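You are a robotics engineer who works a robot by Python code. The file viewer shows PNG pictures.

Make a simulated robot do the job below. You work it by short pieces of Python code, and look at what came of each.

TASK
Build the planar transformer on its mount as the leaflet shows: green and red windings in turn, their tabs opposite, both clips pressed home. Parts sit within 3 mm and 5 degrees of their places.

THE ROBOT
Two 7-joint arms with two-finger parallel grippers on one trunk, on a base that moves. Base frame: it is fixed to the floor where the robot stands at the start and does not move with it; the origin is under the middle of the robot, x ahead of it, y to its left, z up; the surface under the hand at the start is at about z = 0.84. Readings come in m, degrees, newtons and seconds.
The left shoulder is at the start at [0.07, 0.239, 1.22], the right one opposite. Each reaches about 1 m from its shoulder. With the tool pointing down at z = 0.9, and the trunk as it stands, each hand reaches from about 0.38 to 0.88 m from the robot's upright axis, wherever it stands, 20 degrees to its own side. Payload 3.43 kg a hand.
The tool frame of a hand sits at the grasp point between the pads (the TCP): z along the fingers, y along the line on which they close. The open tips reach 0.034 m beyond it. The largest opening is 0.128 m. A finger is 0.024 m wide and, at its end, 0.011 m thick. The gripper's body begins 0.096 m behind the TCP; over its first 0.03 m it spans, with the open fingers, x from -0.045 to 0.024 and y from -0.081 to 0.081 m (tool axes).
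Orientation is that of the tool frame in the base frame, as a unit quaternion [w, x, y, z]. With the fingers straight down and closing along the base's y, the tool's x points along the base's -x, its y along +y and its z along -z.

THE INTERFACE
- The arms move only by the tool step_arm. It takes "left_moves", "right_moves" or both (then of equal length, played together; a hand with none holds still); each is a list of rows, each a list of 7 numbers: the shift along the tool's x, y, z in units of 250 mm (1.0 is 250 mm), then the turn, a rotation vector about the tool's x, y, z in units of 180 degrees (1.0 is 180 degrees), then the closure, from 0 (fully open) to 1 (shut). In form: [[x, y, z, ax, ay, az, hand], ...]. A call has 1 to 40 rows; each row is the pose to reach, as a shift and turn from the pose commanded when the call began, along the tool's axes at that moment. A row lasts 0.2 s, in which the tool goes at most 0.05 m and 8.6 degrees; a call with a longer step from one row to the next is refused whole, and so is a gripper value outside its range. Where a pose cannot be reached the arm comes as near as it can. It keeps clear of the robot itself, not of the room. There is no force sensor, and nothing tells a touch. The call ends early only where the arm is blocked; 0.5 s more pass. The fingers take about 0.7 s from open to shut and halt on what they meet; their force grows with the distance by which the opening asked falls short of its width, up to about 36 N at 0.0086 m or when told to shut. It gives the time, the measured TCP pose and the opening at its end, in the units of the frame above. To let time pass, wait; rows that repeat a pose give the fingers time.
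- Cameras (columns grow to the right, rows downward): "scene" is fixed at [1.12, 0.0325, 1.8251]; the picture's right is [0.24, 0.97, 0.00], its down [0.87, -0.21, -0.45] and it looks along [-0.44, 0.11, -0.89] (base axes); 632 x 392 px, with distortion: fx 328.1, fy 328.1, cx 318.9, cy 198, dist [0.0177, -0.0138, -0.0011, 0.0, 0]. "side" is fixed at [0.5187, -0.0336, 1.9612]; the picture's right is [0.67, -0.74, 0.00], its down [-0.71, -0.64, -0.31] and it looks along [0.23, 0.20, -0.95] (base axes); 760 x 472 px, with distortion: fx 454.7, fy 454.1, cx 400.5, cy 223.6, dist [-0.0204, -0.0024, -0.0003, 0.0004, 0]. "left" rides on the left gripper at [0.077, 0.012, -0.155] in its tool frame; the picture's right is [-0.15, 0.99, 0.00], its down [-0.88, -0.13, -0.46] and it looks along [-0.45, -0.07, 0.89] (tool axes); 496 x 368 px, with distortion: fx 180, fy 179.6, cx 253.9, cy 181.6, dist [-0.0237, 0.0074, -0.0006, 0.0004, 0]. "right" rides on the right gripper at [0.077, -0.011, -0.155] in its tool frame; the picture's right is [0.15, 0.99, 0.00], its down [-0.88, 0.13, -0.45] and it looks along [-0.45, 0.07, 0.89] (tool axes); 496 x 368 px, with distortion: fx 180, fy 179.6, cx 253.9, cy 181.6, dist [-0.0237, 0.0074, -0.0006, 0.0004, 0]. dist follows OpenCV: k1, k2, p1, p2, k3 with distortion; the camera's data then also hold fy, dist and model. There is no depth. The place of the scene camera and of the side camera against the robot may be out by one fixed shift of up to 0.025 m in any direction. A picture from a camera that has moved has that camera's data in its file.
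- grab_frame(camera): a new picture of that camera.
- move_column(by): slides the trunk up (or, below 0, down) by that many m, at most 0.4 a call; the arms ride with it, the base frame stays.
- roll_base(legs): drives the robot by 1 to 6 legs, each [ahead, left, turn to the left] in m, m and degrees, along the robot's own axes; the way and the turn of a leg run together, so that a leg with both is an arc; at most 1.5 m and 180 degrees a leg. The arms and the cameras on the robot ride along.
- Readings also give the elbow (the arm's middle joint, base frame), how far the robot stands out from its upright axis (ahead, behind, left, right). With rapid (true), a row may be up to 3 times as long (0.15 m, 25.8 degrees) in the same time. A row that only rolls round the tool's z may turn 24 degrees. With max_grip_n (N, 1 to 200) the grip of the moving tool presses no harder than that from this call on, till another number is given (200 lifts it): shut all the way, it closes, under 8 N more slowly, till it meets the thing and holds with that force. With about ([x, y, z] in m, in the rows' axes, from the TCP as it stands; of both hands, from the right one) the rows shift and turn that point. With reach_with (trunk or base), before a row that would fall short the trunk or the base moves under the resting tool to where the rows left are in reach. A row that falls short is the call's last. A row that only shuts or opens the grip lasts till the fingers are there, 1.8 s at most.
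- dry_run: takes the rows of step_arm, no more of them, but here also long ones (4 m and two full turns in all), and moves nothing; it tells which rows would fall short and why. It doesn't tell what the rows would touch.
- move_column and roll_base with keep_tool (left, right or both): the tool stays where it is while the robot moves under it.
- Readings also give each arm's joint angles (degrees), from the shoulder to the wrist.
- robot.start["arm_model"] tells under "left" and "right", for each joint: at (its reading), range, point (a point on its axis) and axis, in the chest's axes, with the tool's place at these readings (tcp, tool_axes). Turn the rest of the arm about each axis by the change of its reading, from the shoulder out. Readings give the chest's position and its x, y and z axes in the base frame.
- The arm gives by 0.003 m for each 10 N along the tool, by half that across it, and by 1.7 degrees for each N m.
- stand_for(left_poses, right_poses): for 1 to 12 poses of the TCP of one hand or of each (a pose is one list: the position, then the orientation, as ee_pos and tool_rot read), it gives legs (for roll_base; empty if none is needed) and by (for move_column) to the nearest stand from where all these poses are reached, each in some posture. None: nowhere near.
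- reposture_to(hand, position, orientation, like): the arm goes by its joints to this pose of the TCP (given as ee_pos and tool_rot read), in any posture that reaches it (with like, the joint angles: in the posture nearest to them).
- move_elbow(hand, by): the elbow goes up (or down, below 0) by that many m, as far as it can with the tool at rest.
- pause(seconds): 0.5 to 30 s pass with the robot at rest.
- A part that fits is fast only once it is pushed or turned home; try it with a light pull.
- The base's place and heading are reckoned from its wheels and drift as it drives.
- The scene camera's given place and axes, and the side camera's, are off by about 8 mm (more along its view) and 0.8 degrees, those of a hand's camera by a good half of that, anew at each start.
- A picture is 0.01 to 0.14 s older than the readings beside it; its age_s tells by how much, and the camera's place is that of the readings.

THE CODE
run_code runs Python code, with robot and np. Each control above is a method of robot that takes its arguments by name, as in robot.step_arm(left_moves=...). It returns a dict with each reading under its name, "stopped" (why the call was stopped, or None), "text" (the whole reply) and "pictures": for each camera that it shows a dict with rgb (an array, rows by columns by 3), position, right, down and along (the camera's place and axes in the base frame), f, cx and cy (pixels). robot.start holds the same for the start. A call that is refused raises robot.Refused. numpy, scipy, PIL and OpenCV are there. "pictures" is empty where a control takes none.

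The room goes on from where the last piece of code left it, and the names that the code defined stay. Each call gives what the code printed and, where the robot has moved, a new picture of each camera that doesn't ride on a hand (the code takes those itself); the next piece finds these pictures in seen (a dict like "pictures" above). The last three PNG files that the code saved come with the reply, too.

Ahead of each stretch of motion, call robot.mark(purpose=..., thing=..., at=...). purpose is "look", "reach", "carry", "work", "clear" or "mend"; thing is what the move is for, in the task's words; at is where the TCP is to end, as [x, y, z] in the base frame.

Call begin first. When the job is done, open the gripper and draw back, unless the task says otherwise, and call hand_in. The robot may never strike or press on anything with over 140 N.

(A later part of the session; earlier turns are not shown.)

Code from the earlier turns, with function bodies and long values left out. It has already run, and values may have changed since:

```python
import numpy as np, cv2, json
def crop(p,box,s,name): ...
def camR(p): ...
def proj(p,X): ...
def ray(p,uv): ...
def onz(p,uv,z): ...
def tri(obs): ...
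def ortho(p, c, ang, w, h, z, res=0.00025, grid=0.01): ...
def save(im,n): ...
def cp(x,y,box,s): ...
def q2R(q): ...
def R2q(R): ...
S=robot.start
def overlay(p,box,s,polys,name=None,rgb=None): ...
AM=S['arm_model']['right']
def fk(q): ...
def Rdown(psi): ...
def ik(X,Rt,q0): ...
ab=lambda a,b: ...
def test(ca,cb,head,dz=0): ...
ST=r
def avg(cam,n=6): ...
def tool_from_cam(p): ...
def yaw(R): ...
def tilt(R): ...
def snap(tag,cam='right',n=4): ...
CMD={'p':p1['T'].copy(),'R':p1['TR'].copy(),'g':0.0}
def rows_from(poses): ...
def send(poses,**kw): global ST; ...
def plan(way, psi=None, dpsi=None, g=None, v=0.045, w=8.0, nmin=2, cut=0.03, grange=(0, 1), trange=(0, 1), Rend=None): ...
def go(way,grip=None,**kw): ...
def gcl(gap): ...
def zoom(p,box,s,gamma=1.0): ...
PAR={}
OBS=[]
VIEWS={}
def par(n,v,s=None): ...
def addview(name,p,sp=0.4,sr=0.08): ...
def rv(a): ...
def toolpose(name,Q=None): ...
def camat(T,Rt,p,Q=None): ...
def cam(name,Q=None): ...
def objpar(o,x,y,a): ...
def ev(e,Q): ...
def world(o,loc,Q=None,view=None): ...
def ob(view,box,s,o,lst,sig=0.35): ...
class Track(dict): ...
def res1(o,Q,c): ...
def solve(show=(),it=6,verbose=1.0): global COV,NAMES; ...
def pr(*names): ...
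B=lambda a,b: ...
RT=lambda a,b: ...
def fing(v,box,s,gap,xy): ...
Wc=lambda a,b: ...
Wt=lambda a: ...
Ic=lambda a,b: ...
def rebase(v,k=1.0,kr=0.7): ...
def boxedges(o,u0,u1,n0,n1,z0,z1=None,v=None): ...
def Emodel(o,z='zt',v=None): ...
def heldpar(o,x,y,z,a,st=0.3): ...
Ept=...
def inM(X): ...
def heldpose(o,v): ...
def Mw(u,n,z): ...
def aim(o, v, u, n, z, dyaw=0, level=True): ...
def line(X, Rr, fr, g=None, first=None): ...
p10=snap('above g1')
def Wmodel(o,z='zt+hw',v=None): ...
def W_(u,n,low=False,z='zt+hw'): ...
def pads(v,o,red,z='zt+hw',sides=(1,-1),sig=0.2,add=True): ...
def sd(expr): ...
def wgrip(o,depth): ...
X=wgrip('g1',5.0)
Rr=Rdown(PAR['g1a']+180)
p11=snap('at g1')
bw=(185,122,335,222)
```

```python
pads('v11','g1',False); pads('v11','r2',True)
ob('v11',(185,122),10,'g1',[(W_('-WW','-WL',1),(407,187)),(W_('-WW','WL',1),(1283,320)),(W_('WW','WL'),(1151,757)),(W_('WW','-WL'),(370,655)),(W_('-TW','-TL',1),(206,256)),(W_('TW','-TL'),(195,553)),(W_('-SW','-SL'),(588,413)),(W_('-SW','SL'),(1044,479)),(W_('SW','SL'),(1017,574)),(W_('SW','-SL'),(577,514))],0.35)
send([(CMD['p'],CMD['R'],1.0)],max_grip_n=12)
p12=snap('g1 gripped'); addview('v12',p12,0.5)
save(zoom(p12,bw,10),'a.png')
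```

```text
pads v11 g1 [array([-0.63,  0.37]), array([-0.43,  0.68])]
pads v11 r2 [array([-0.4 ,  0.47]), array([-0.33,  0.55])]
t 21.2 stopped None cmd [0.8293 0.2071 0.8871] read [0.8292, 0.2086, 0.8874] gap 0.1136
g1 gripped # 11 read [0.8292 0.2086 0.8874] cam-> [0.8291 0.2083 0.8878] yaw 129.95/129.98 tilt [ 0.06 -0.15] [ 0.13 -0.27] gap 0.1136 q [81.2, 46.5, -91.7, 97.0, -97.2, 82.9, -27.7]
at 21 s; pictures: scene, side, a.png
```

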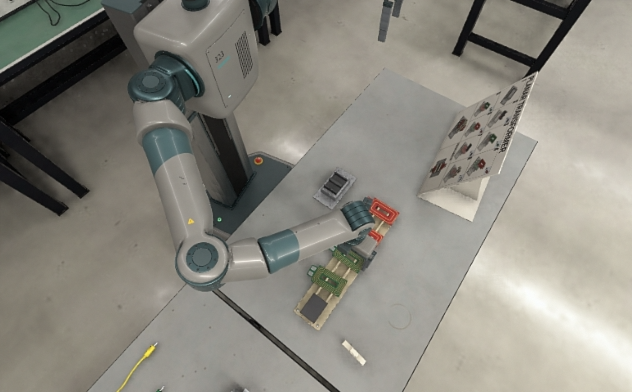

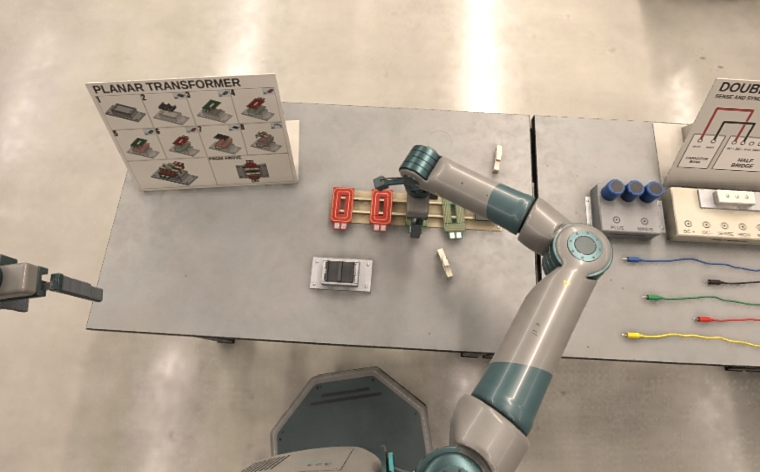

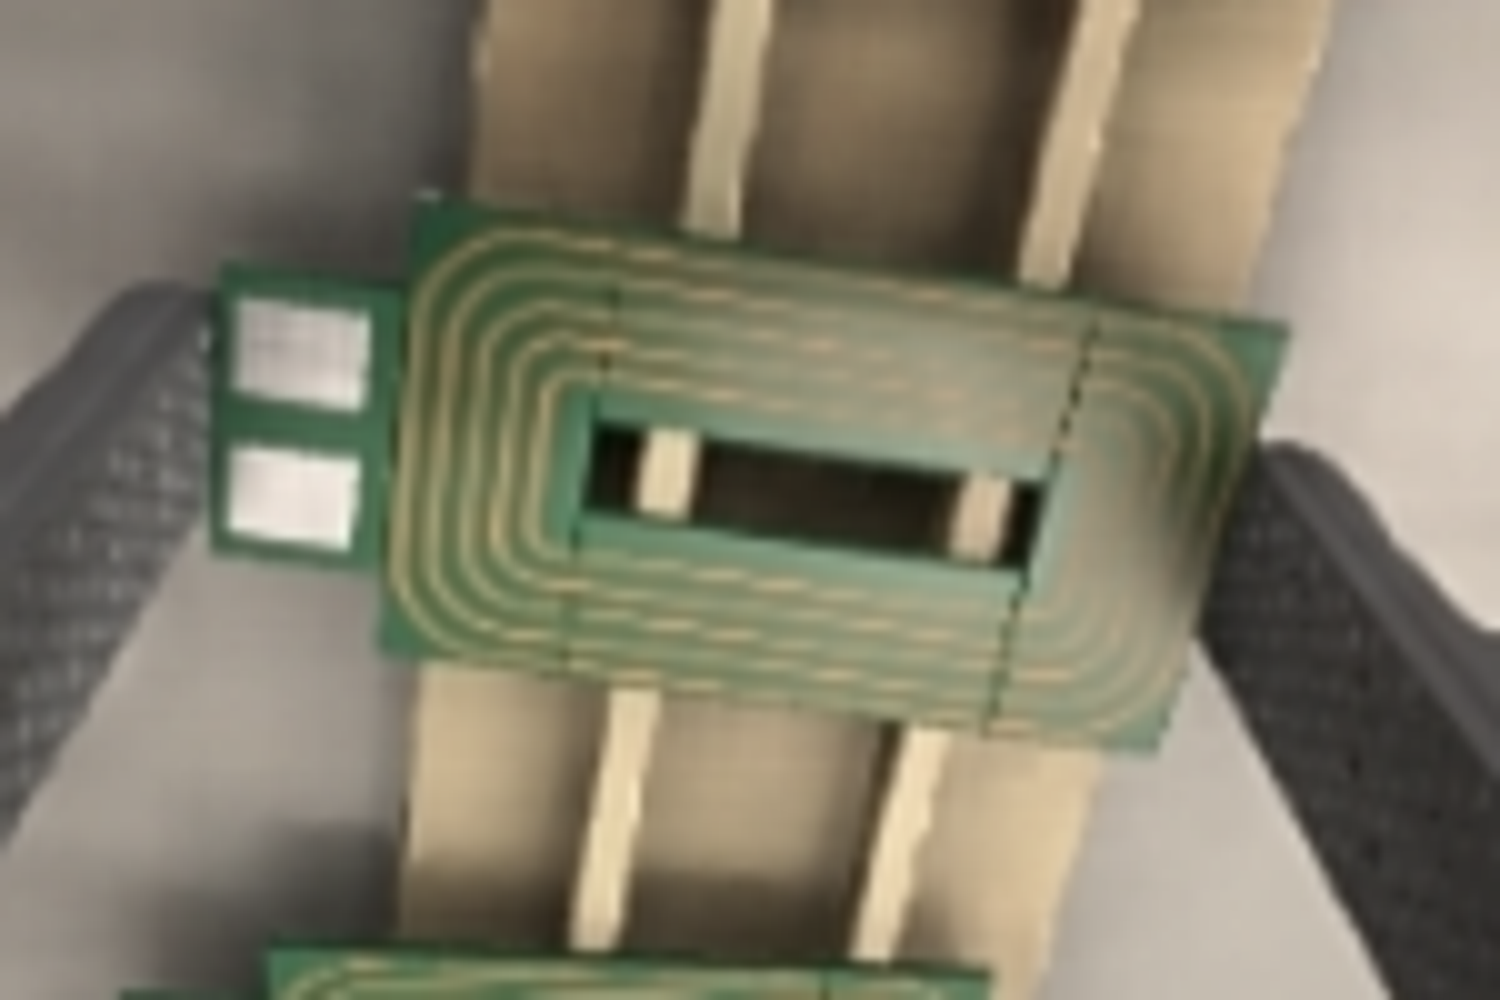

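```python
heldpar('hg1',0,-10.3,-29,180,0.5); objpar('g1b',PAR['g1x']/1000,PAR['g1y']/1000,PAR['g1a'])
Wp_=[('-WW','-WL',1,(416,197)),('-WW','WL',1,(1291,324)),('WW','WL',0,(1157,758)),('WW','-WL',0,(378,658)),('-TW','-TL',1,(219,261)),('TW','-TL',0,(208,556)),('-SW','-SL',0,(596,419)),('-SW','SL',0,(1052,482)),('SW','SL',0,(1026,578)),('SW','-SL',0,(583,519))]
ob('v12',(185,122),10,'g1b',[(W_(a,b,l),q) for a,b,l,q in Wp_],0.45); ob('v12',(185,122),10,'hg1',[(W_(a,b,l,'0'),q) for a,b,l,q in Wp_],0.45)
pads('v12','g1b',False,sig=.28); pads('v12','hg1',False,z='0',sig=.28); pads('v12','r2',True)
# the seated core
objpar('C',PAR['Mx']/1000,PAR['My']/1000,PAR['Ma']); par('hf',26,3)
ob('v8',(180,110),10,'C',[(a.replace('Z','zt+hf'),(b[0]+150,b[1]+100)) for a,b in Ept if 'Z)' not in a],0.4)
ob('v8',(180,110),10,'hE',[(a.replace('Z','0'),(b[0]+150,b[1]+100)) for a,b in Ept if 'Z)' not in a],0.6)
solve(['zt','hw','th','hg1*','ct*','hr','hf','C*','M*','WL','TL']); print(sd('zt+hf+EH'),inM(world('C',(0,0,0))))
T=Mw(0,-10.3,PAR['zt']+PAR['hf']+PAR['EH']+8+31)
robot.mark(purpose='carry',thing='first green winding',at=[T[0],T[1],0.901])
c=CMD['p']
go([[c[0],c[1],0.935],[T[0],T[1],0.94],T],psi=PAR['Ma']+180,v=0.04,cut=0.03)
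p13=snap('g1 above'); addview('v13',p13,0.5)
bm=(180,95,340,235)
save(zoom(p13,bm,10,0.85),'a.png')
```

```text
pads v12 g1b [array([-0.21,  0.82]), array([-0.17,  1.01])]
pads v12 hg1 [array([0.35, 0.13]), array([0.46, 0.38])]
pads v12 r2 [array([-0.44,  0.25]), array([-0.44,  0.28])]
rms 0.249 307
  out v1 g1 (-1*TW,-TL,zt+hw) [-0.04  1.6 ]
  out v1 r1 (1*WW,-1*WL,zt+hw) [ 0.07 -1.33]
  out v4 E (-Ec,EW,zt+EF) [-1.27 -0.3 ]
ctx=-0.21±0.41  cty=-3.62±0.34  ctz=0.20±0.83  zt=838.68±0.91  Mx=586.95±0.32  My=237.31±0.33  Ma=-50.33±0.10  hr=28.85±0.55  WL=47.01±0.13  TL=67.48±0.19  hw=19.14±0.68  hf=24.85±0.64  th=1.74±0.27  hg1x=-1.00±0.42  hg1y=-10.33±0.21  hg1z=-29.76±1.05  hg1a=179.85±0.25  hg1tx=-0.00±0.43  hg1ty=-0.04±0.46  Cx=586.86±0.39  Cy=237.32±0.40  Ca=-50.36±0.25
(np.float64(878.24), 1.01) [-0.06338174 -0.07219134  0.        ]
t 23.7 stopped None cmd [0.579  0.2307 0.9172] read [0.5775, 0.2324, 0.9192] gap 0.1133
g1 above # 12 read [0.5775 0.2324 0.9192] cam-> [0.5768 0.2322 0.9199] yaw 129.69/129.73 tilt [-0.05 -0.1 ] [-0.08 -0.11] gap 0.1133 q [82.4, 28.6, -92.2, 120.1, -98.8, 88.4, 13.1]
at 24 s; pictures: scene, side, a.png
```

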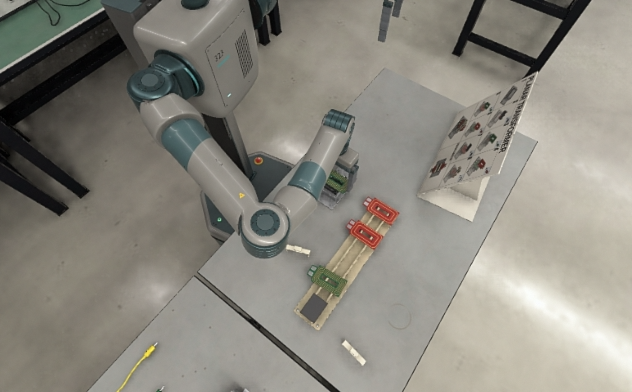

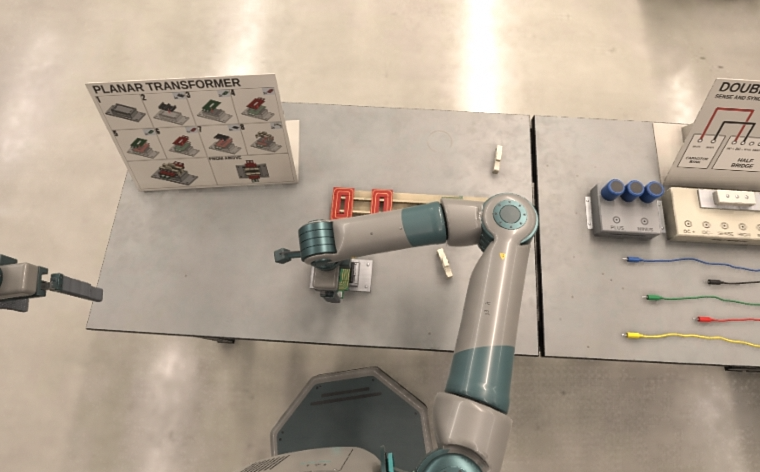

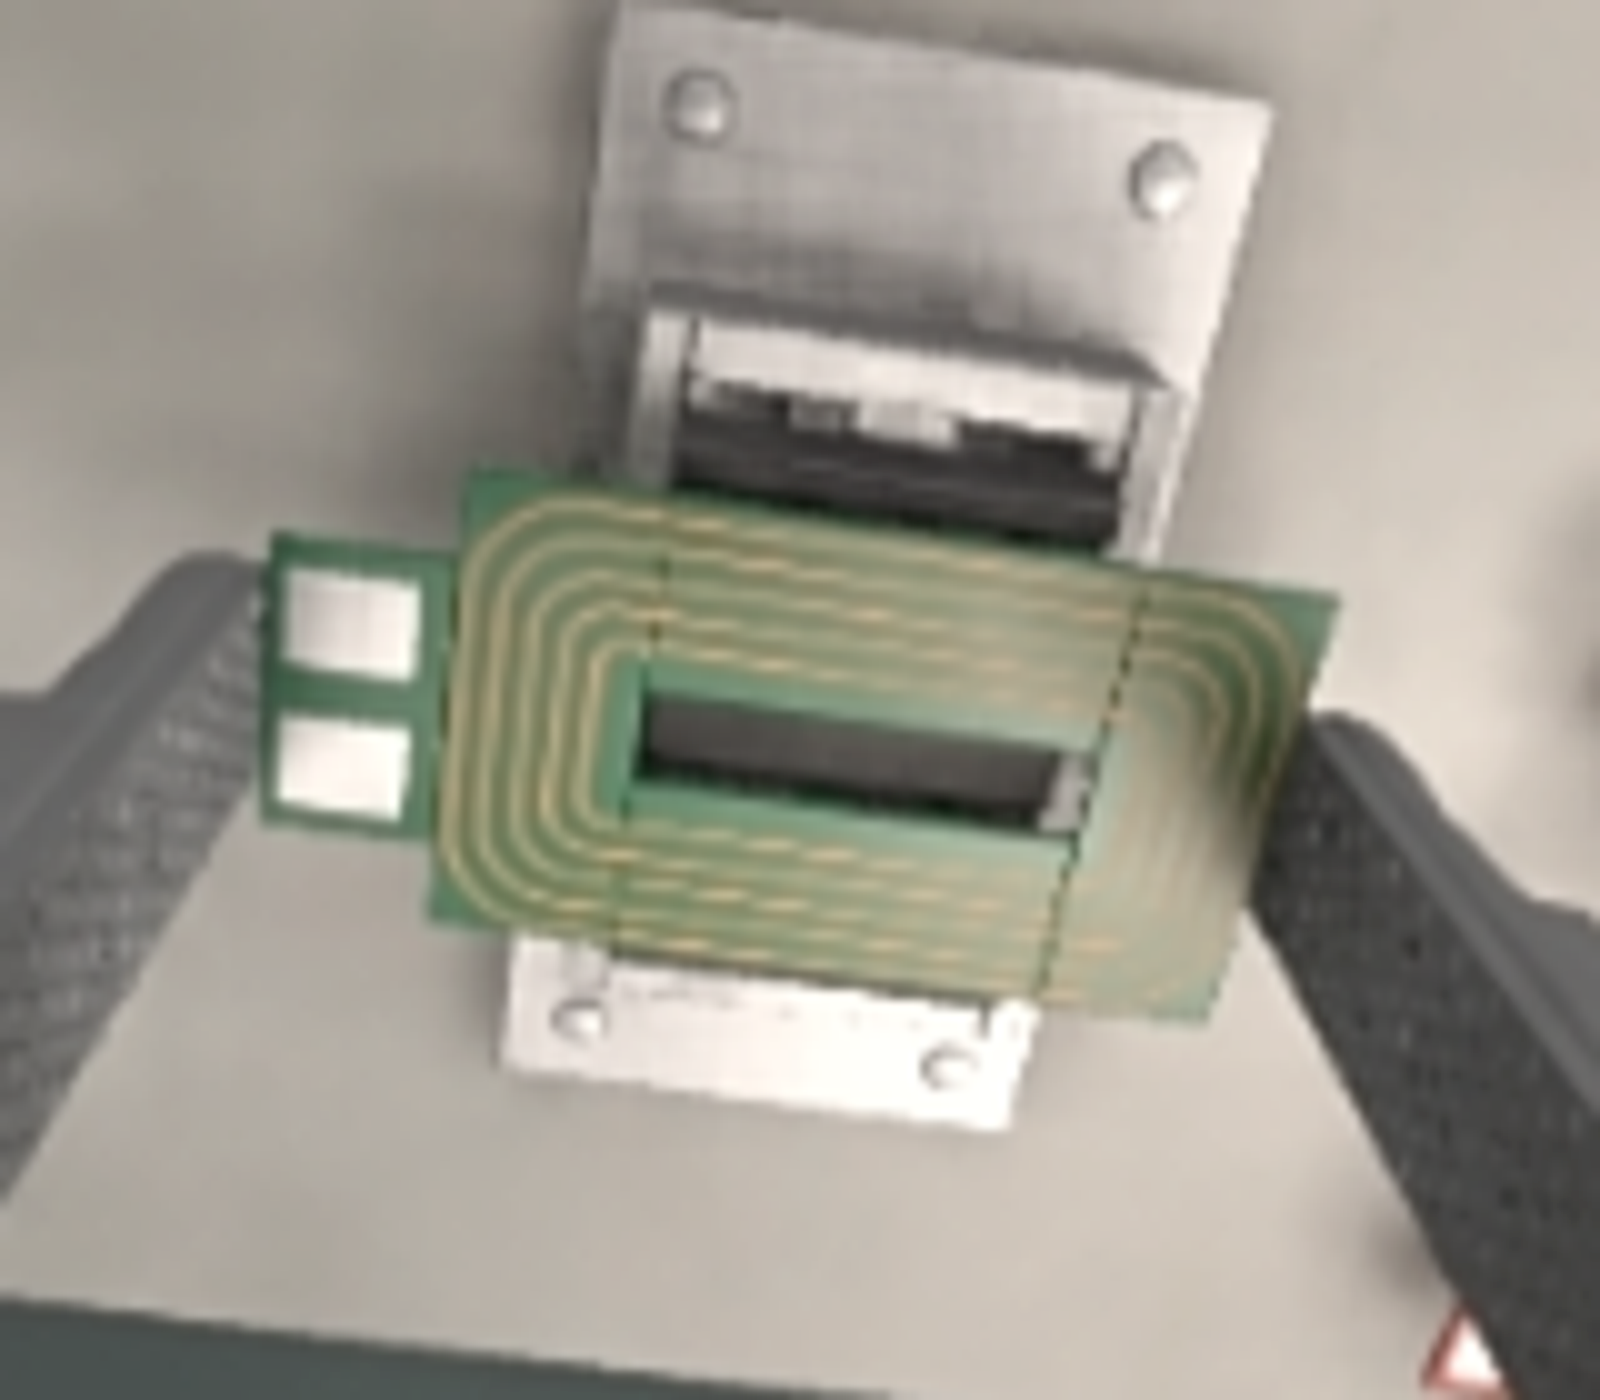

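```python
par('Su',64,3); par('Sn',29,3); par('Sh',1,1.5); par('Ln',37,3); par('N1',5.5,3); par('N2',22,3)
SC=lambda a,b:'(%d*Su,%d*Sn,zt+hb+Sh)'%(a,b)
ob('v2',(224,86),10,'M',[(SC(1,-1),(323,291)),(SC(-1,-1),(1117,427)),(SC(1,1),(270,644)),(SC(-1,1),(1002,752))],0.3)
for v,a,b in [('v6',(274,179),(1290,337)),('v7',(281,203),(1314,353)),('v8',(266,212),(1327,371))]: ob(v,(180,110),10,'M',[(SC(1,-1),a),(SC(-1,-1),b)],0.3)
ob('v13',(180,95),10,'M',[(SC(-1,-1),(701,106)),(SC(-1,1),(1163,179)),(SC(1,-1),(580,1018)),(SC(1,1),(950,1066)),(B(-1,1),(1273,102)),(B(1,-1),(502,1070)),(B(1,1),(1010,1131)),(RT(-1,-1),(646,312)),(RT(-1,1),(1186,392)),('(-Lp,-Wp,zt+hb)',(655,283)),('(-Lp,Wp,zt+hb)',(1136,353)),('(-Lp,-Wi,zt+hr)',(697,319)),('(-Lp,Wi,zt+hr)',(1139,385)),('(-Ln,-N2,zt+hr)',(722,379)),('(-Ln,-N1,zt+hr)',(862,399)),('(-Ln,N1,zt+hr)',(965,416)),('(-Ln,N2,zt+hr)',(1100,439))],0.3)
ob('v13',(180,95),10,'hg1',[(W_(a,b,l,'0'),q) for a,b,l,q in [('-WW','-WL',1,(466,467)),('-WW','WL',1,(1342,595)),('WW','WL',0,(1206,1025)),('WW','-WL',0,(426,922)),('-TW','-TL',1,(269,531)),('TW','-TL',0,(258,825)),('-SW','-SL',0,(645,687)),('-SW','SL',0,(1101,753)),('SW','SL',0,(1076,846)),('SW','-SL',0,(632,788))]],0.35)
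pads('v13','hg1',False,z='0')
solve(['zt','hw','th','hg1*','ct*','hr','hf','C*','M*','N1','N2','Ln','v13*'])
def rep(o,v):
    c,Rh=heldpose(o,v); print('held in mount frame',inM(c).round(2),'yaw',round((yaw(Rh)-PAR['Ma']+90)%180-90,2),'tilt',tilt(Rh),'| core',inM(world('C',(0,0,'0'))).round(2)[:2],round(PAR['Ca']-PAR['Ma'],2),'top',round(ev('zt+hf+EH',PAR),2),'floor',round(ev('zt+hf+EF',PAR),2))
rep('hg1','v13')
```

```text
pads v13 hg1 [array([-0.08, -0.04]), array([-0.1 ,  0.36])]
rms 0.247 346
  out v1 g1 (-1*TW,-TL,zt+hw) [-0.03  1.61]
  out v1 r1 (1*WW,-1*WL,zt+hw) [ 0.08 -1.35]
  out v4 E (-Ec,EW,zt+EF) [-1.28 -0.3 ]
ctx=-0.30±0.39  cty=-3.99±0.32  ctz=-0.15±0.77  zt=838.97±0.85  Mx=586.76±0.28  My=237.13±0.26  Ma=-50.30±0.09  hr=29.01±0.54  hw=19.04±0.67  hf=24.93±0.64  th=1.65±0.26  hg1x=-0.93±0.34  hg1y=-10.29±0.17  hg1z=-29.79±0.93  hg1a=179.84±0.18  hg1tx=0.04±0.37  hg1ty=-0.27±0.41  Cx=586.65±0.35  Cy=237.17±0.35  Ca=-50.31±0.24  v13_tx=0.27±0.27  v13_rx=0.06±0.08  v13_ty=0.27±0.35  v13_ry=-0.03±0.08  v13_tz=-0.16±0.38  v13_rz=0.01±0.07  Ln=37.55±0.22  N1=5.98±0.24  N2=21.95±0.25
Traceback (most recent call last):
  File "code30", line 12, in <module>
    rep('hg1','v13')
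    ~~~^^^^^^^^^^^^^
  File "code30", line 11, in rep
    c,Rh=heldpose(o,v); print('held in mount frame',inM(c).round(2),'yaw',round((yaw(Rh)-PAR['Ma']+90)%180-90,2),'tilt',tilt(Rh),'| core',inM(world('C',(0,0,'0'))).round(2)[:2],round(PAR['Ca']-PAR['Ma'],2),'top',round(ev('zt+hf+EH',PAR),2),'floor',round(ev('zt+hf+EF',PAR),2))
                                                                                                                                              ~~~~~^^^^^^^^^^^^^^^
  File "code15", line 44, in world
    return np.array([Q[o+'x']+c*u-s*n,Q[o+'y']+s*u+c*n,z])/1000
           ~~~~~~~~~~~~~~~~~~~~~~~~~~~~~~~~~~~~~~~~~~~~~~~^~~~~
TypeError: ufunc 'divide' not supported for the input types, and the inputs could not be safely coerced to any supported types according to the casting rule ''safe''
at 24 s; pictures: none, as the robot has not moved
```

```python
def rep(o,v):
    c,Rh=heldpose(o,v); print('held in mount frame',inM(c).round(2),'yaw',round((yaw(Rh)-PAR['Ma']+90)%180-90,2),'tilt',tilt(Rh),'| core',inM(world('C',(0,0,0))).round(2)[:2],round(PAR['Ca']-PAR['Ma'],2),'top',round(ev('zt+hf+EH',PAR),2),'floor',round(ev('zt+hf+EF',PAR),2))
rep('hg1','v13')
top=ev('zt+hf+EH',PAR)
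X,Rr=aim('hg1','v13',0,0,top+2+1.5,level=False)
send(line(X,Rr,[0.4,0.8,1]))
p14=snap('g1 at top'); addview('v14',p14,0.5)
bm=(180,90,340,225)
save(zoom(p14,bm,10,0.85),'a.png')
```

```text
held in mount frame [-1.520e+00  1.800e-01  8.896e+02] yaw -0.14 tilt [ 0.23 -0.14] | core [-0.1  -0.05] -0.01 top 878.55 floor 867.75
t 24.7 stopped None cmd [0.5799 0.2294 0.9097] read [0.5782, 0.2311, 0.9125] gap 0.1133
g1 at top # 13 read [0.5782 0.2311 0.9125] cam-> [0.5802 0.2315 0.9106] yaw 129.69/129.83 tilt [-0.05 -0.1 ] [-0.02 -0.18] gap 0.1133 q [81.6, 29.0, -92.6, 120.1, -99.7, 87.9, 12.7]
at 25 s; pictures: scene, side, a.png
```

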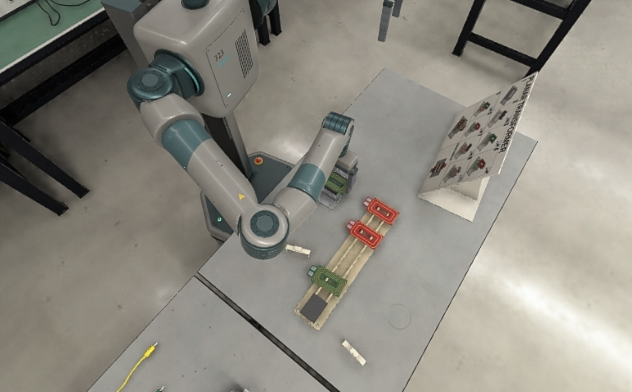

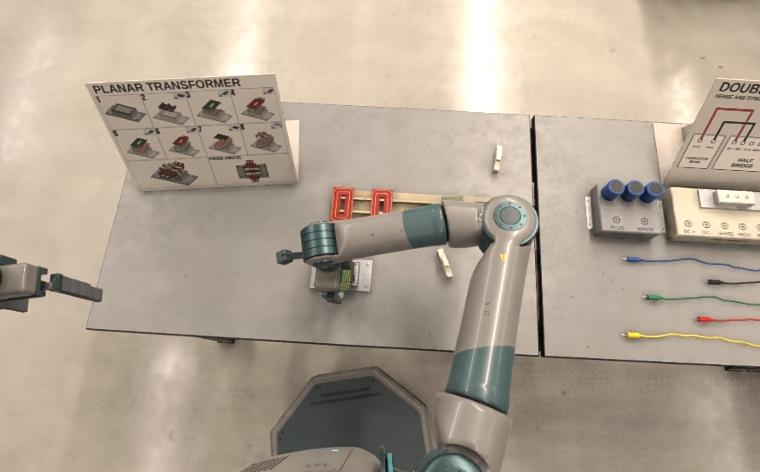

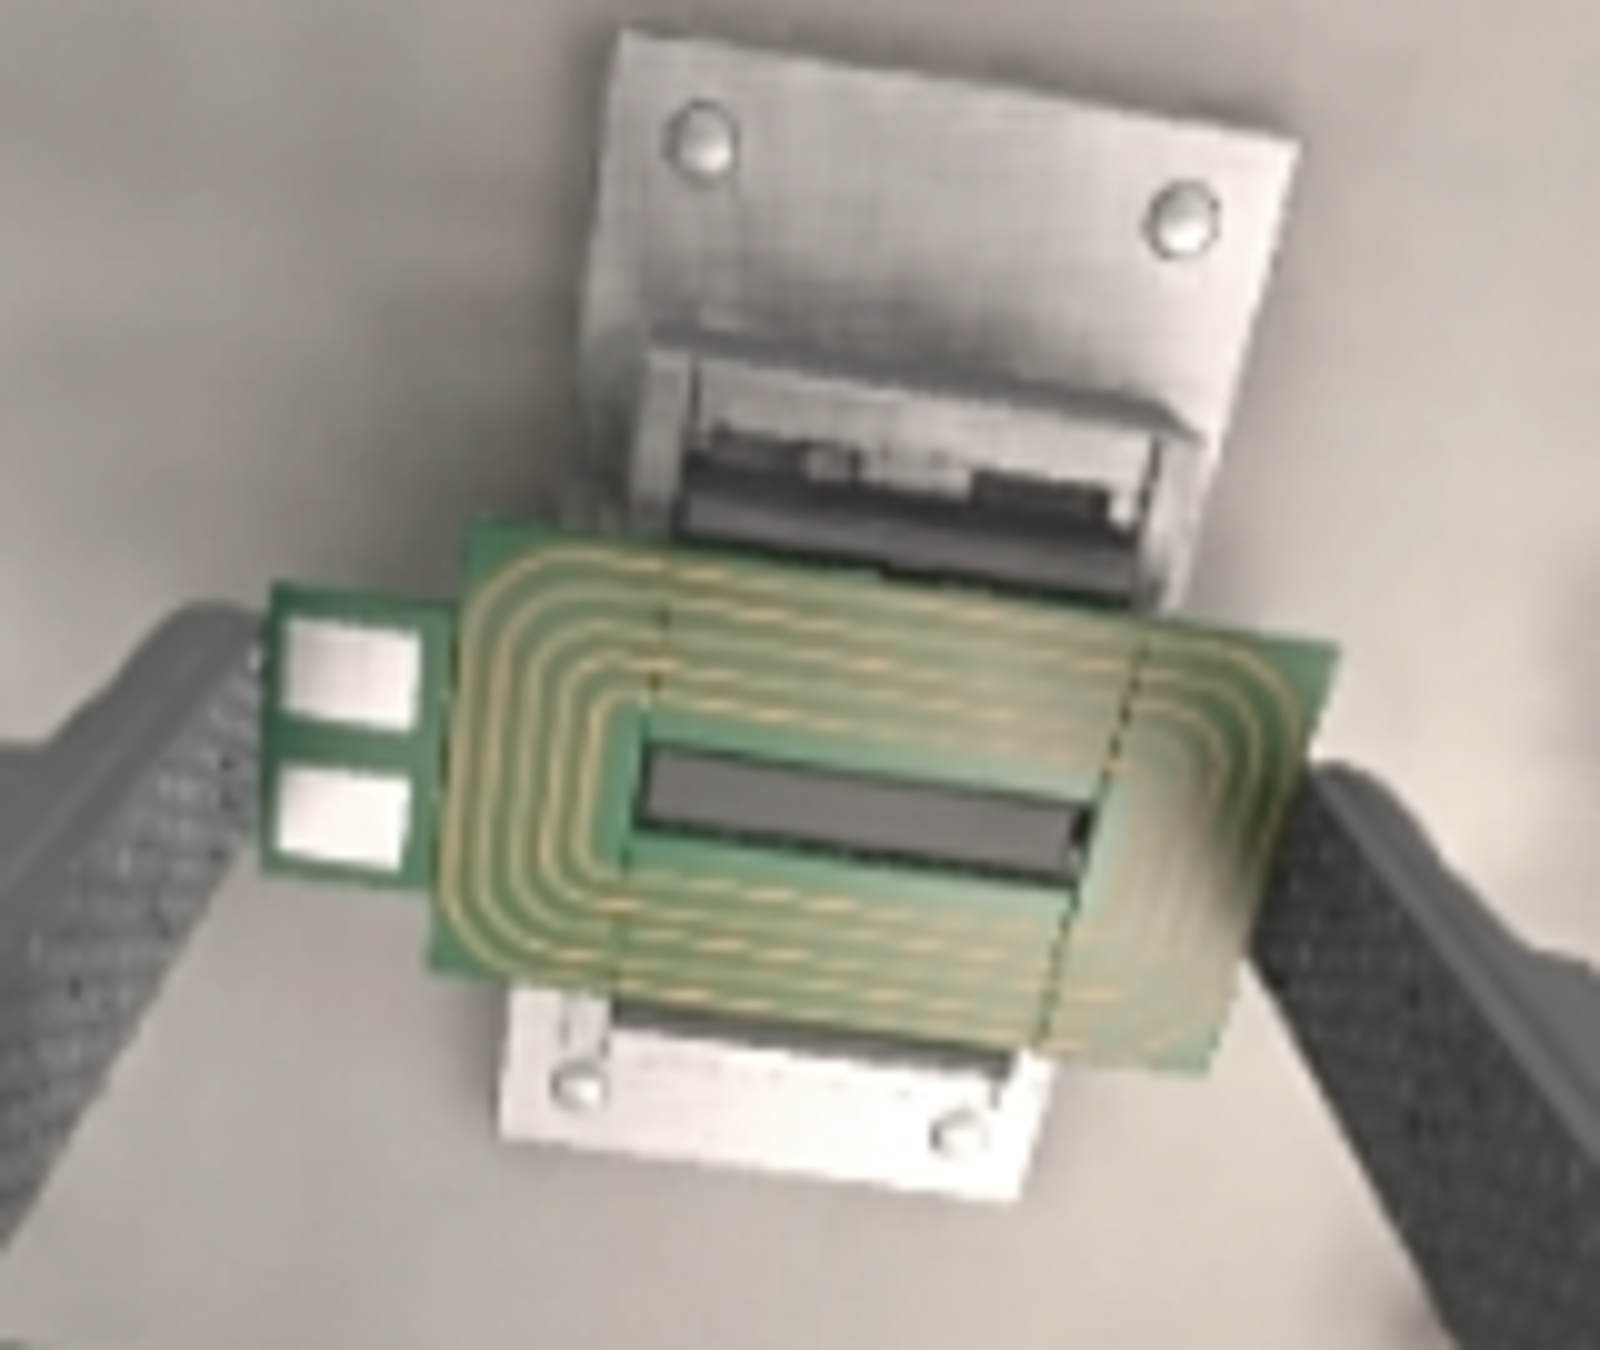

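```python
ob('v14',(180,90),10,'M',[(SC(-1,-1),(701,141)),(SC(-1,1),(1181,218)),(SC(1,-1),(579,1084)),(SC(1,1),(959,1134)),(B(-1,-1),(620,31)),(B(-1,1),(1299,142)),(B(1,-1),(499,1136)),(B(1,1),(1019,1201)),(RT(-1,-1),(648,352)),(RT(-1,1),(1208,440))],0.3)
CT=lambda a,b:'(%s,%s,zt+hf+EH)'%(a,b)
ob('v14',(180,90),10,'C',[(CT('-Ec','-EW'),(657,746)),(CT('-Ec','EW'),(1086,808)),(CT('Ec','-EW'),(648,815)),(CT('Ec','EW'),(1063,871)),(CT('EL','-EW'),(610,1026)),(CT('EL','EW'),(1004,1080))],0.35)
pads('v14','hg1',False,z='0')
solve(['zt','hg1*','ct*','hr','hf','v14*']); rep('hg1','v14')
def patch(v,o,loc,half=7,n=43):
    c=cam(v); u,nn,z=ev(loc,PAR); g=np.linspace(-half,half,n); A,Bn=np.meshgrid(g,g)
    c0=world(o,(u,nn,z),view=v); eu=world(o,(u+1,nn,z),view=v)-c0; en=world(o,(u,nn+1,z),view=v)-c0
    uv=proj(c,c0+A[...,None]*eu+Bn[...,None]*en).astype(np.float32)
    return cv2.remap(VIEWS[v]['p']['rgb'].astype(np.float32),uv[...,0],uv[...,1],cv2.INTER_CUBIC),(c,c0,eu,en)
def track(v,o,locs,ref,oref=None,locref=None,half=5,srch=3,sig=0.25,minc=0.8,add=True):
    out=[]
    for i,loc in enumerate(locs):
        t,_=patch(ref,oref or o,locref[i] if locref else loc,half,half*8+1); im,(c,c0,eu,en)=patch(v,o,loc,half+srch,(half+srch)*8+1)
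        hp=lambda a:np.dstack([cv2.Sobel(cv2.GaussianBlur(a.mean(2),(0,0),1.5),cv2.CV_32F,dx,1-dx) for dx in(0,1)])
        sq=lambda a:(a/np.sqrt(np.linalg.norm(a,axis=2,keepdims=True)+5)).astype(np.float32)
        m=cv2.matchTemplate(sq(hp(im)),sq(hp(t))[2:-2,2:-2].copy(),cv2.TM_CCORR_NORMED); j,k=np.unravel_index(m.argmax(),m.shape)
        if min(j,k)==0 or max(j,k)==m.shape[0]-1 or m.max()<minc: out.append(('x',round(float(m.max()),2))); continue
        pb=lambda a,b,c_:(a-c_)/(2*(a-2*b+c_))
        du=(k+pb(*m[j,k-1:k+2])-(m.shape[0]-1)/2)/4; dn=(j+pb(*m[j-1:j+2,k])-(m.shape[0]-1)/2)/4
        out.append((round(float(du),2),round(float(dn),2),round(float(m.max()),2)))
        if add: OBS.append(dict(v=v,o=o,loc=loc,uv=proj(c,c0+du*eu+dn*en),sig=sig))
    print('track',v,o,out)
ML=[SC(-1,-1),SC(-1,1),SC(1,-1),SC(1,1),B(-1,-1),B(-1,1),B(1,-1),B(1,1),RT(-1,-1),RT(-1,1)]
track('v13','M',ML,'v14',add=False,minc=0.5)
```

```text
pads v14 hg1 [array([ 0.04, -0.05]), array([-0.01,  0.28])]
rms 0.251 364
  out v1 g1 (-1*TW,-TL,zt+hw) [-0.03  1.6 ]
  out v1 r1 (1*WW,-1*WL,zt+hw) [ 0.08 -1.35]
  out v4 E (-Ec,EW,zt+EF) [-1.33 -0.33]
ctx=-0.33±0.37  cty=-4.09±0.31  ctz=-0.16±0.75  zt=838.97±0.83  hr=28.88±0.52  hf=25.20±0.51  hg1x=-0.96±0.32  hg1y=-10.28±0.17  hg1z=-29.82±0.91  hg1a=179.82±0.18  hg1tx=0.07±0.36  hg1ty=-0.24±0.41  v14_tx=-0.49±0.25  v14_rx=0.01±0.08  v14_ty=-0.07±0.30  v14_ry=0.00±0.08  v14_tz=-0.03±0.34  v14_rz=0.03±0.06
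held in mount frame [3.300e-01 1.800e-01 8.817e+02] yaw -0.1 tilt [ 0.24 -0.  ] | core [ 0.11 -0.16] -0.19 top 878.99 floor 868.18
track v13 M [(0.08, -0.21, 0.89), (0.16, -0.04, 0.9), (-0.06, -0.28, 0.94), (0.04, -0.31, 0.88), (0.03, -0.12, 0.92), (0.01, -0.11, 0.94), (-0.06, -0.55, 0.84), (-0.22, -0.18, 0.9), (0.64, -0.27, 0.78), (0.12, -0.02, 0.89)]
at 25 s; pictures: none, as the robot has not moved
```

```python
cu,cn=inM(world('C',(0,0,0)))[:2]
X,Rr=aim('hg1','v14',cu,cn,ev('zt+hf+EF+th',PAR)+0.5,level=False)
send(line(X,Rr,[0.2,0.5,0.8,1]))
p15=snap('g1 down'); addview('v15',p15,0.5)
track('v15','M',ML,'v14'); pads('v15','hg1',False,z='0'); solve(['v15_t*'],verbose=2); rep('hg1','v15')
save(zoom(p15,bm,8,0.85),'a.png')
```

```text
t 25.7 stopped None cmd [0.5795 0.2294 0.8983] read [0.5789, 0.2311, 0.9022] gap 0.1132
g1 down # 14 read [0.5789 0.2311 0.9022] cam-> [0.5783 0.2324 0.9003] yaw 129.69/129.87 tilt [-0.05 -0.1 ] [ 0.04 -0.12] gap 0.1132 q [80.8, 28.8, -93.1, 119.7, -100.9, 87.5, 12.6]
track v15 M [(0.06, 0.07, 0.9), (0.21, 0.03, 0.89), (-0.36, -0.07, 0.9), (-0.36, -0.17, 0.87), (0.16, 0.04, 0.9), (0.2, -0.07, 0.95), (-0.63, -0.02, 0.91), (-0.97, -0.01, 0.92), (-0.01, 0.21, 0.82), (-0.11, -0.2, 0.88)]
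pads v15 hg1 [array([ 0.03, -0.12]), array([-0.03,  0.23])]
rms 0.248 376
v15_tx=-0.09±0.23  v15_ty=0.02±0.27  v15_tz=0.54±0.33
held in mount frame [-2.1000e-01  4.0000e-01  8.7197e+02] yaw -0.12 tilt [0.21 0.04] | core [ 0.11 -0.17] -0.18 top 878.94 floor 868.14
at 26 s; pictures: scene, side, a.png
```

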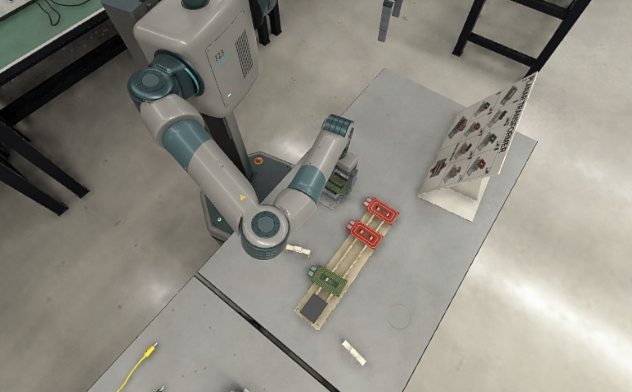

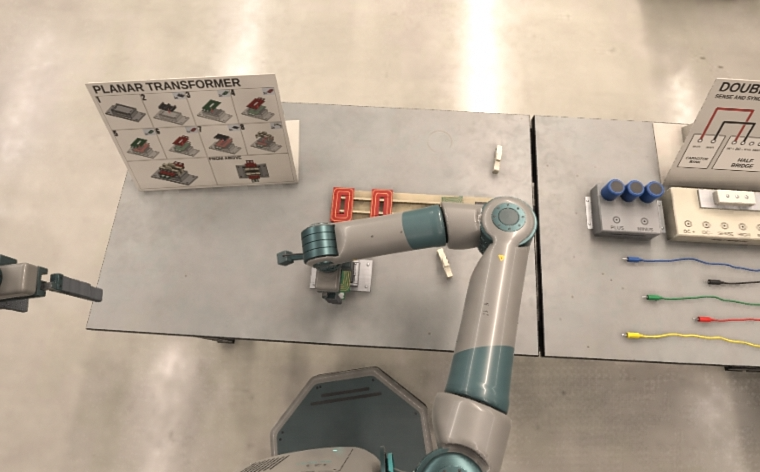

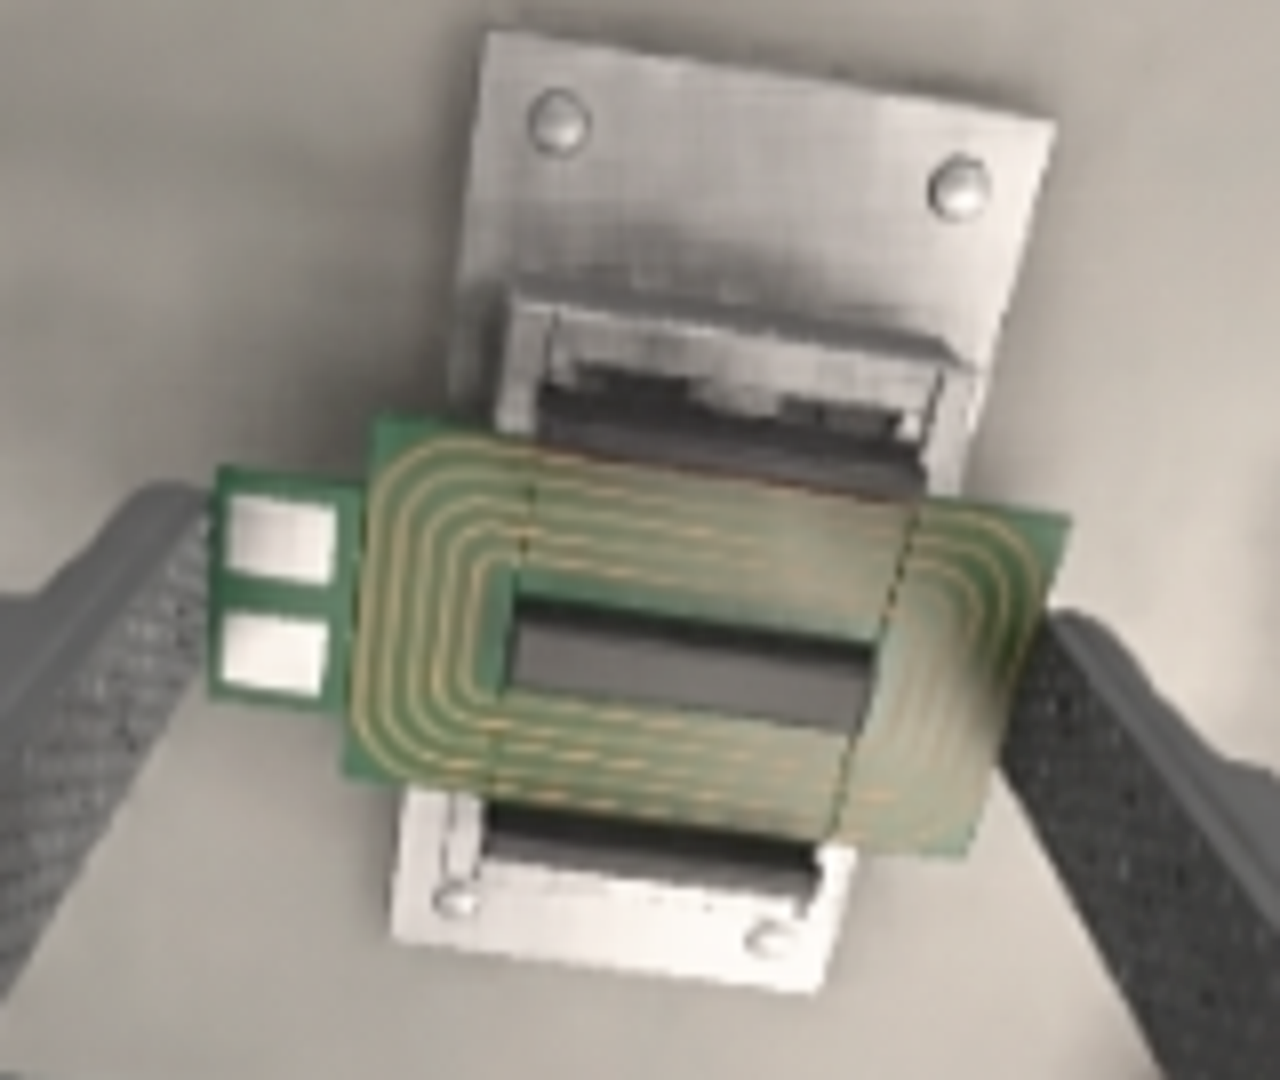

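```python
robot.mark(purpose='clear',thing='first green winding',at=[CMD['p'][0],CMD['p'][1],0.94])
send([(CMD['p'],CMD['R'],0.0)])
p16=snap('g1 released'); addview('v16',p16,0.5)
track('v16','M',ML,'v14')
def WLs(z): return [W_(a,b,0,z) for a,b in [('-WW','-WL'),('-WW','WL'),('WW','WL'),('WW','-WL'),('-TW','-TL'),('TW','-TL'),('Pu','-Pn'),('-Pu','-Pn'),('-15','-38'),('15','-38'),('-15','38'),('15','38')]]
def placed(o,a):
    objpar(o,PAR['Cx']/1000,PAR['Cy']/1000,PAR['Ma']+a)
placed('s1',0); par('z1',871,3)
solve([],verbose=2)
track('v16','s1',WLs('z1'),'v15','hg1',WLs('0'),minc=0.75)
track('v15','hg1',WLs('0'),'v15','hg1',WLs('0'),minc=0.75,add=False)
solve(['z1','s1*','v16_t*'],verbose=2); print(inM(world('s1',(0,0,PAR['z1']))))
save(zoom(p16,bm,8,0.85),'a.png')
```

```text
t 26.2 stopped None cmd [0.5795 0.2294 0.8983] read [0.5782, 0.232, 0.8997] gap 0.1278
g1 released # 15 read [0.5782 0.232  0.8997] cam-> [0.5793 0.2326 0.8996] yaw 129.69/129.89 tilt [ 0.11 -0.3 ] [ 0.18 -0.18] gap 0.1278 q [80.6, 28.7, -93.2, 119.5, -101.1, 87.5, 12.7]
track v16 M [(0.5, 0.16, 0.89), (0.51, 0.34, 0.89), (0.45, 0.32, 0.92), (0.38, 0.11, 0.9), (0.27, -0.19, 0.86), (0.46, 0.11, 0.94), (0.67, -0.21, 0.87), (0.19, 0.65, 0.92), (0.57, 0.19, 0.86), (0.17, 0.1, 0.8)]
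rms 0.246 386

track v16 s1 [(0.01, 0.39, 0.89), (-0.09, 1.13, 0.91), (0.62, 0.96, 0.89), (0.5, 0.79, 0.94), (-0.18, 0.31, 0.81), (0.27, 0.31, 0.86), (-0.04, 0.53, 0.83), ('x', 0.74), (0.02, 0.75, 0.97), (0.13, 0.57, 0.96), ('x', 0.71), ('x', 0.48)]
track v15 hg1 [(-0.0, -0.0, 1.0), (0.0, 0.0, 1.0), (0.0, -0.0, 1.0), (0.0, -0.0, 1.0), (0.0, 0.0, 1.0), (0.01, 0.01, 1.0), (-0.0, -0.04, 0.99), (0.02, -0.05, 0.99), (0.01, 0.01, 1.0), (-0.01, 0.0, 1.0), (0.01, -0.0, 1.0), (-0.0, -0.0, 1.0)]
rms 0.244 395
v16_tx=-0.29±0.22  v16_ty=0.15±0.24  v16_tz=-0.14±0.31  s1x=587.11±0.32  s1y=237.64±0.30  s1a=-50.37±0.15  z1=872.02±0.91
[-2.47367804e-01  5.12566063e-01  8.72020311e+02]
at 26 s; pictures: scene, side, a.png
```

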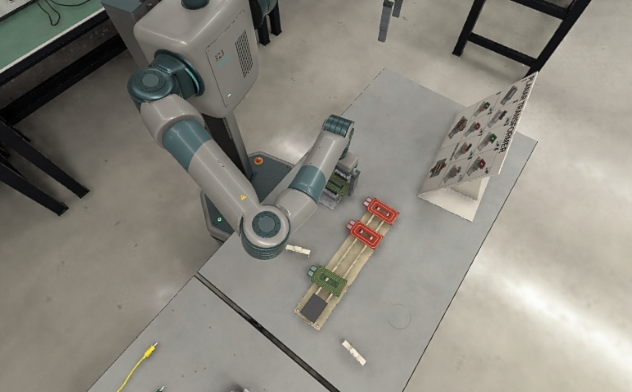

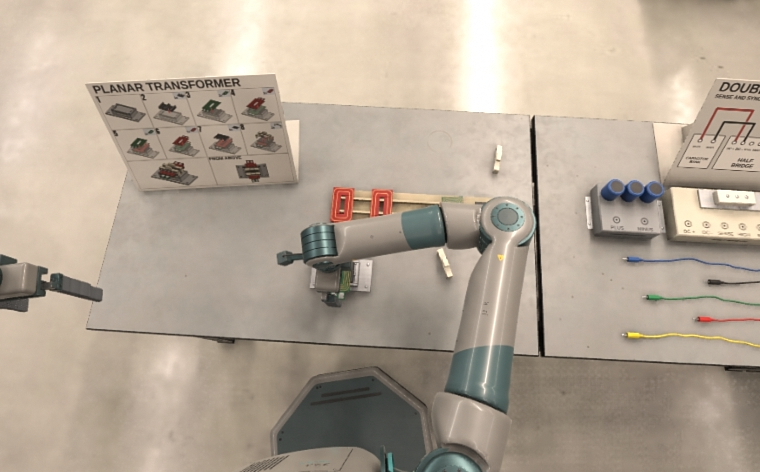

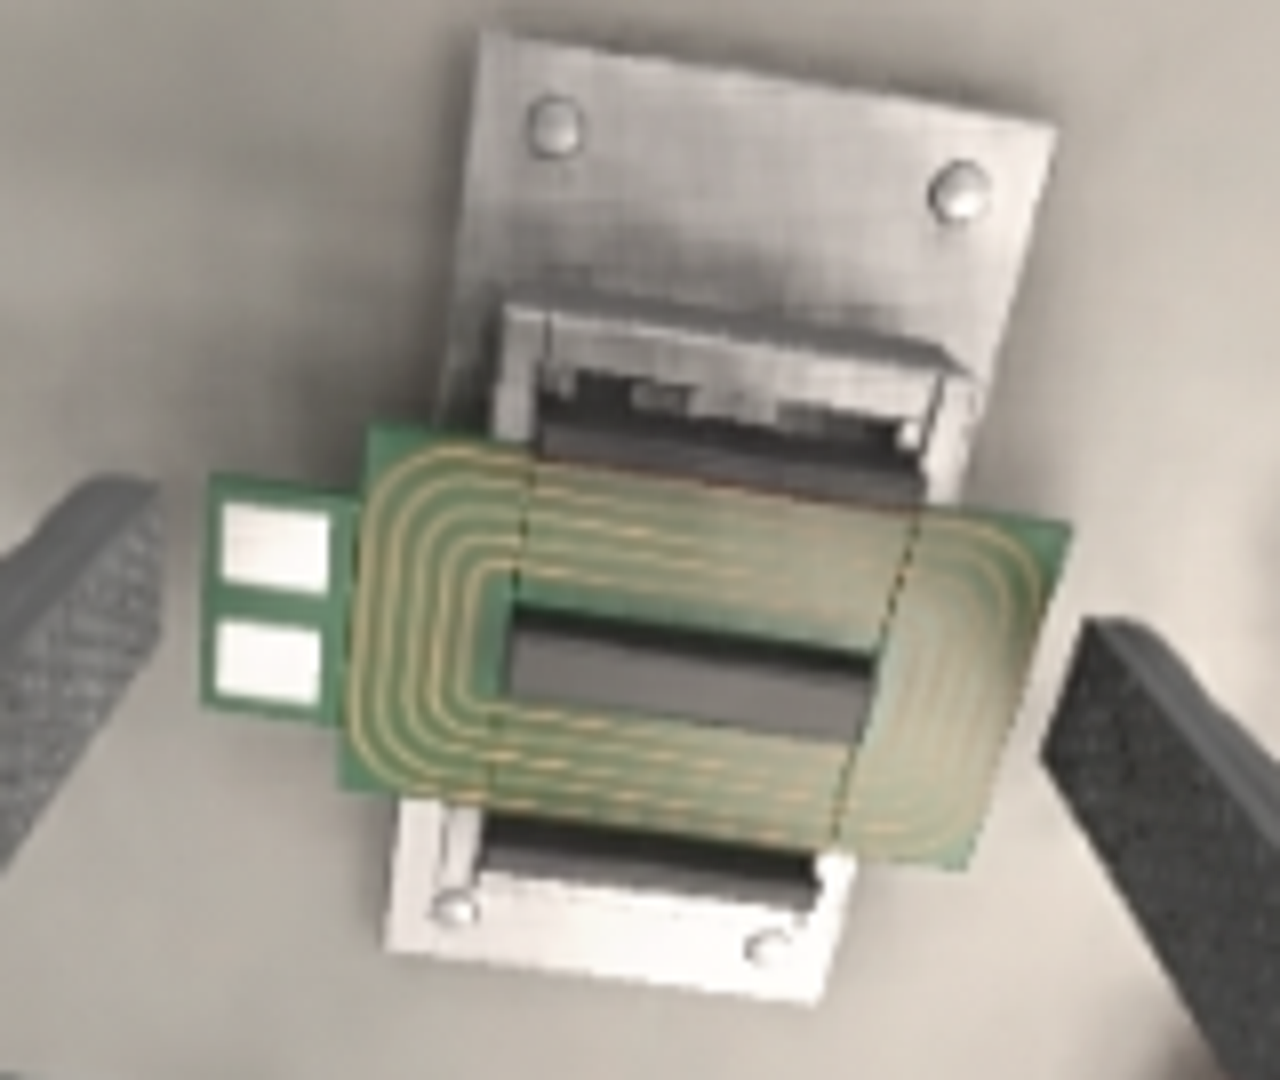

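```python
c=CMD['p'].copy(); G=wgrip('r2',4.0)
robot.mark(purpose='reach',thing='first red winding',at=[float(v) for v in G])
dp=PAR['r2a']-yaw(CMD['R']); print(dp)
poses=plan([[c[0],c[1],0.945],[G[0],G[1],0.945],[G[0],G[1],0.912]],dpsi=dp,v=0.035,w=8.3,trange=(0.07,0.97))
print(len(poses)); print(robot.dry_run(right_moves=rows_from(poses))['text'])
```

```text
-180.14289478439645
27
right hand would fall short: row 26, 27 (row 26: joint 7 at its end (1 is at the shoulder); short by 0.001 m and 28.0 degrees; another posture of the arm reaches the last pose; with reach_with the robot looks for a place from which the rows are in reach)
at 26 s; pictures: scene, side
```

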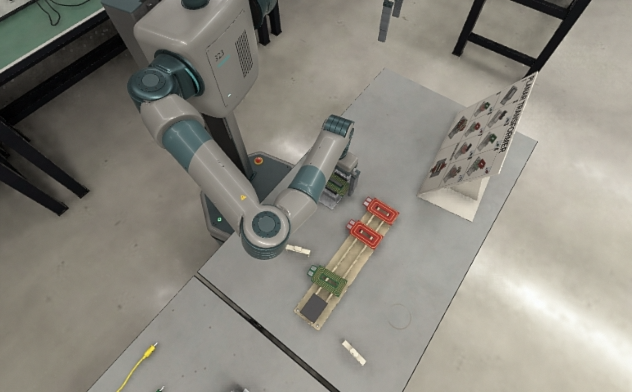

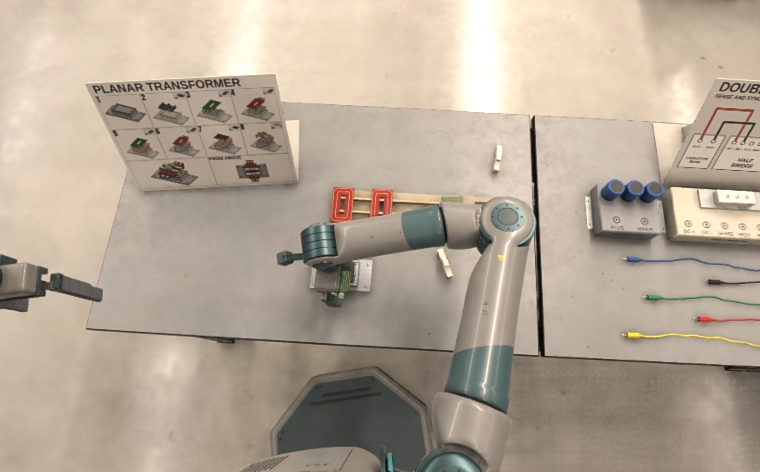

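```python
poses=plan([[c[0],c[1],0.945],[G[0],G[1],0.945],[G[0],G[1],0.912]],dpsi=-179.6,v=0.035,w=8.3,trange=(0.07,0.97))
print(np.round(rows_from(poses)[-3:],3)); print(robot.dry_run(right_moves=rows_from(poses))['text'])
q,e=ik(np.array(S['arm_model']['right']['tcp']),np.array(AM['tool_axes']).T,np.array(AM['at']))
def chest(X,Rr):
    A=np.array(ST['chest axes']); return A@(X-np.array(ST['chest position'])),A@Rr
q=np.array(ST['right_joint angles'])
for X,Rr,g in poses[::4]+poses[-1:]:
    q,e=ik(*chest(X,Rr),q); print(q.round(),round(e,1))
```

```text
[[-0.347  0.715 -0.104  0.     0.     0.979  0.   ]
 [-0.347  0.715 -0.071  0.     0.     0.998  0.   ]
 [-0.347  0.715 -0.055  0.     0.     0.998  0.   ]]
every row is in reach
[  81.   29.  -93.  119. -101.   87.   12.] 0.0
[ 84.  29. -91. 120. -97.  89.  30.] 0.0
[ 84.  32. -90. 115. -96.  89.  55.] 0.0
[ 84.  34. -90. 110. -95.  89.  79.] 0.0
[ 84.  36. -89. 105. -95.  89. 104.] 0.0
[ 85.  36. -89.  99. -95.  89. 128.] 0.0
[ 83.  36. -89.  93. -96.  87. 155.] 0.0
[ 82.  36. -90.  93. -97.  86. 158.] 0.0
at 26 s; pictures: scene, side
```

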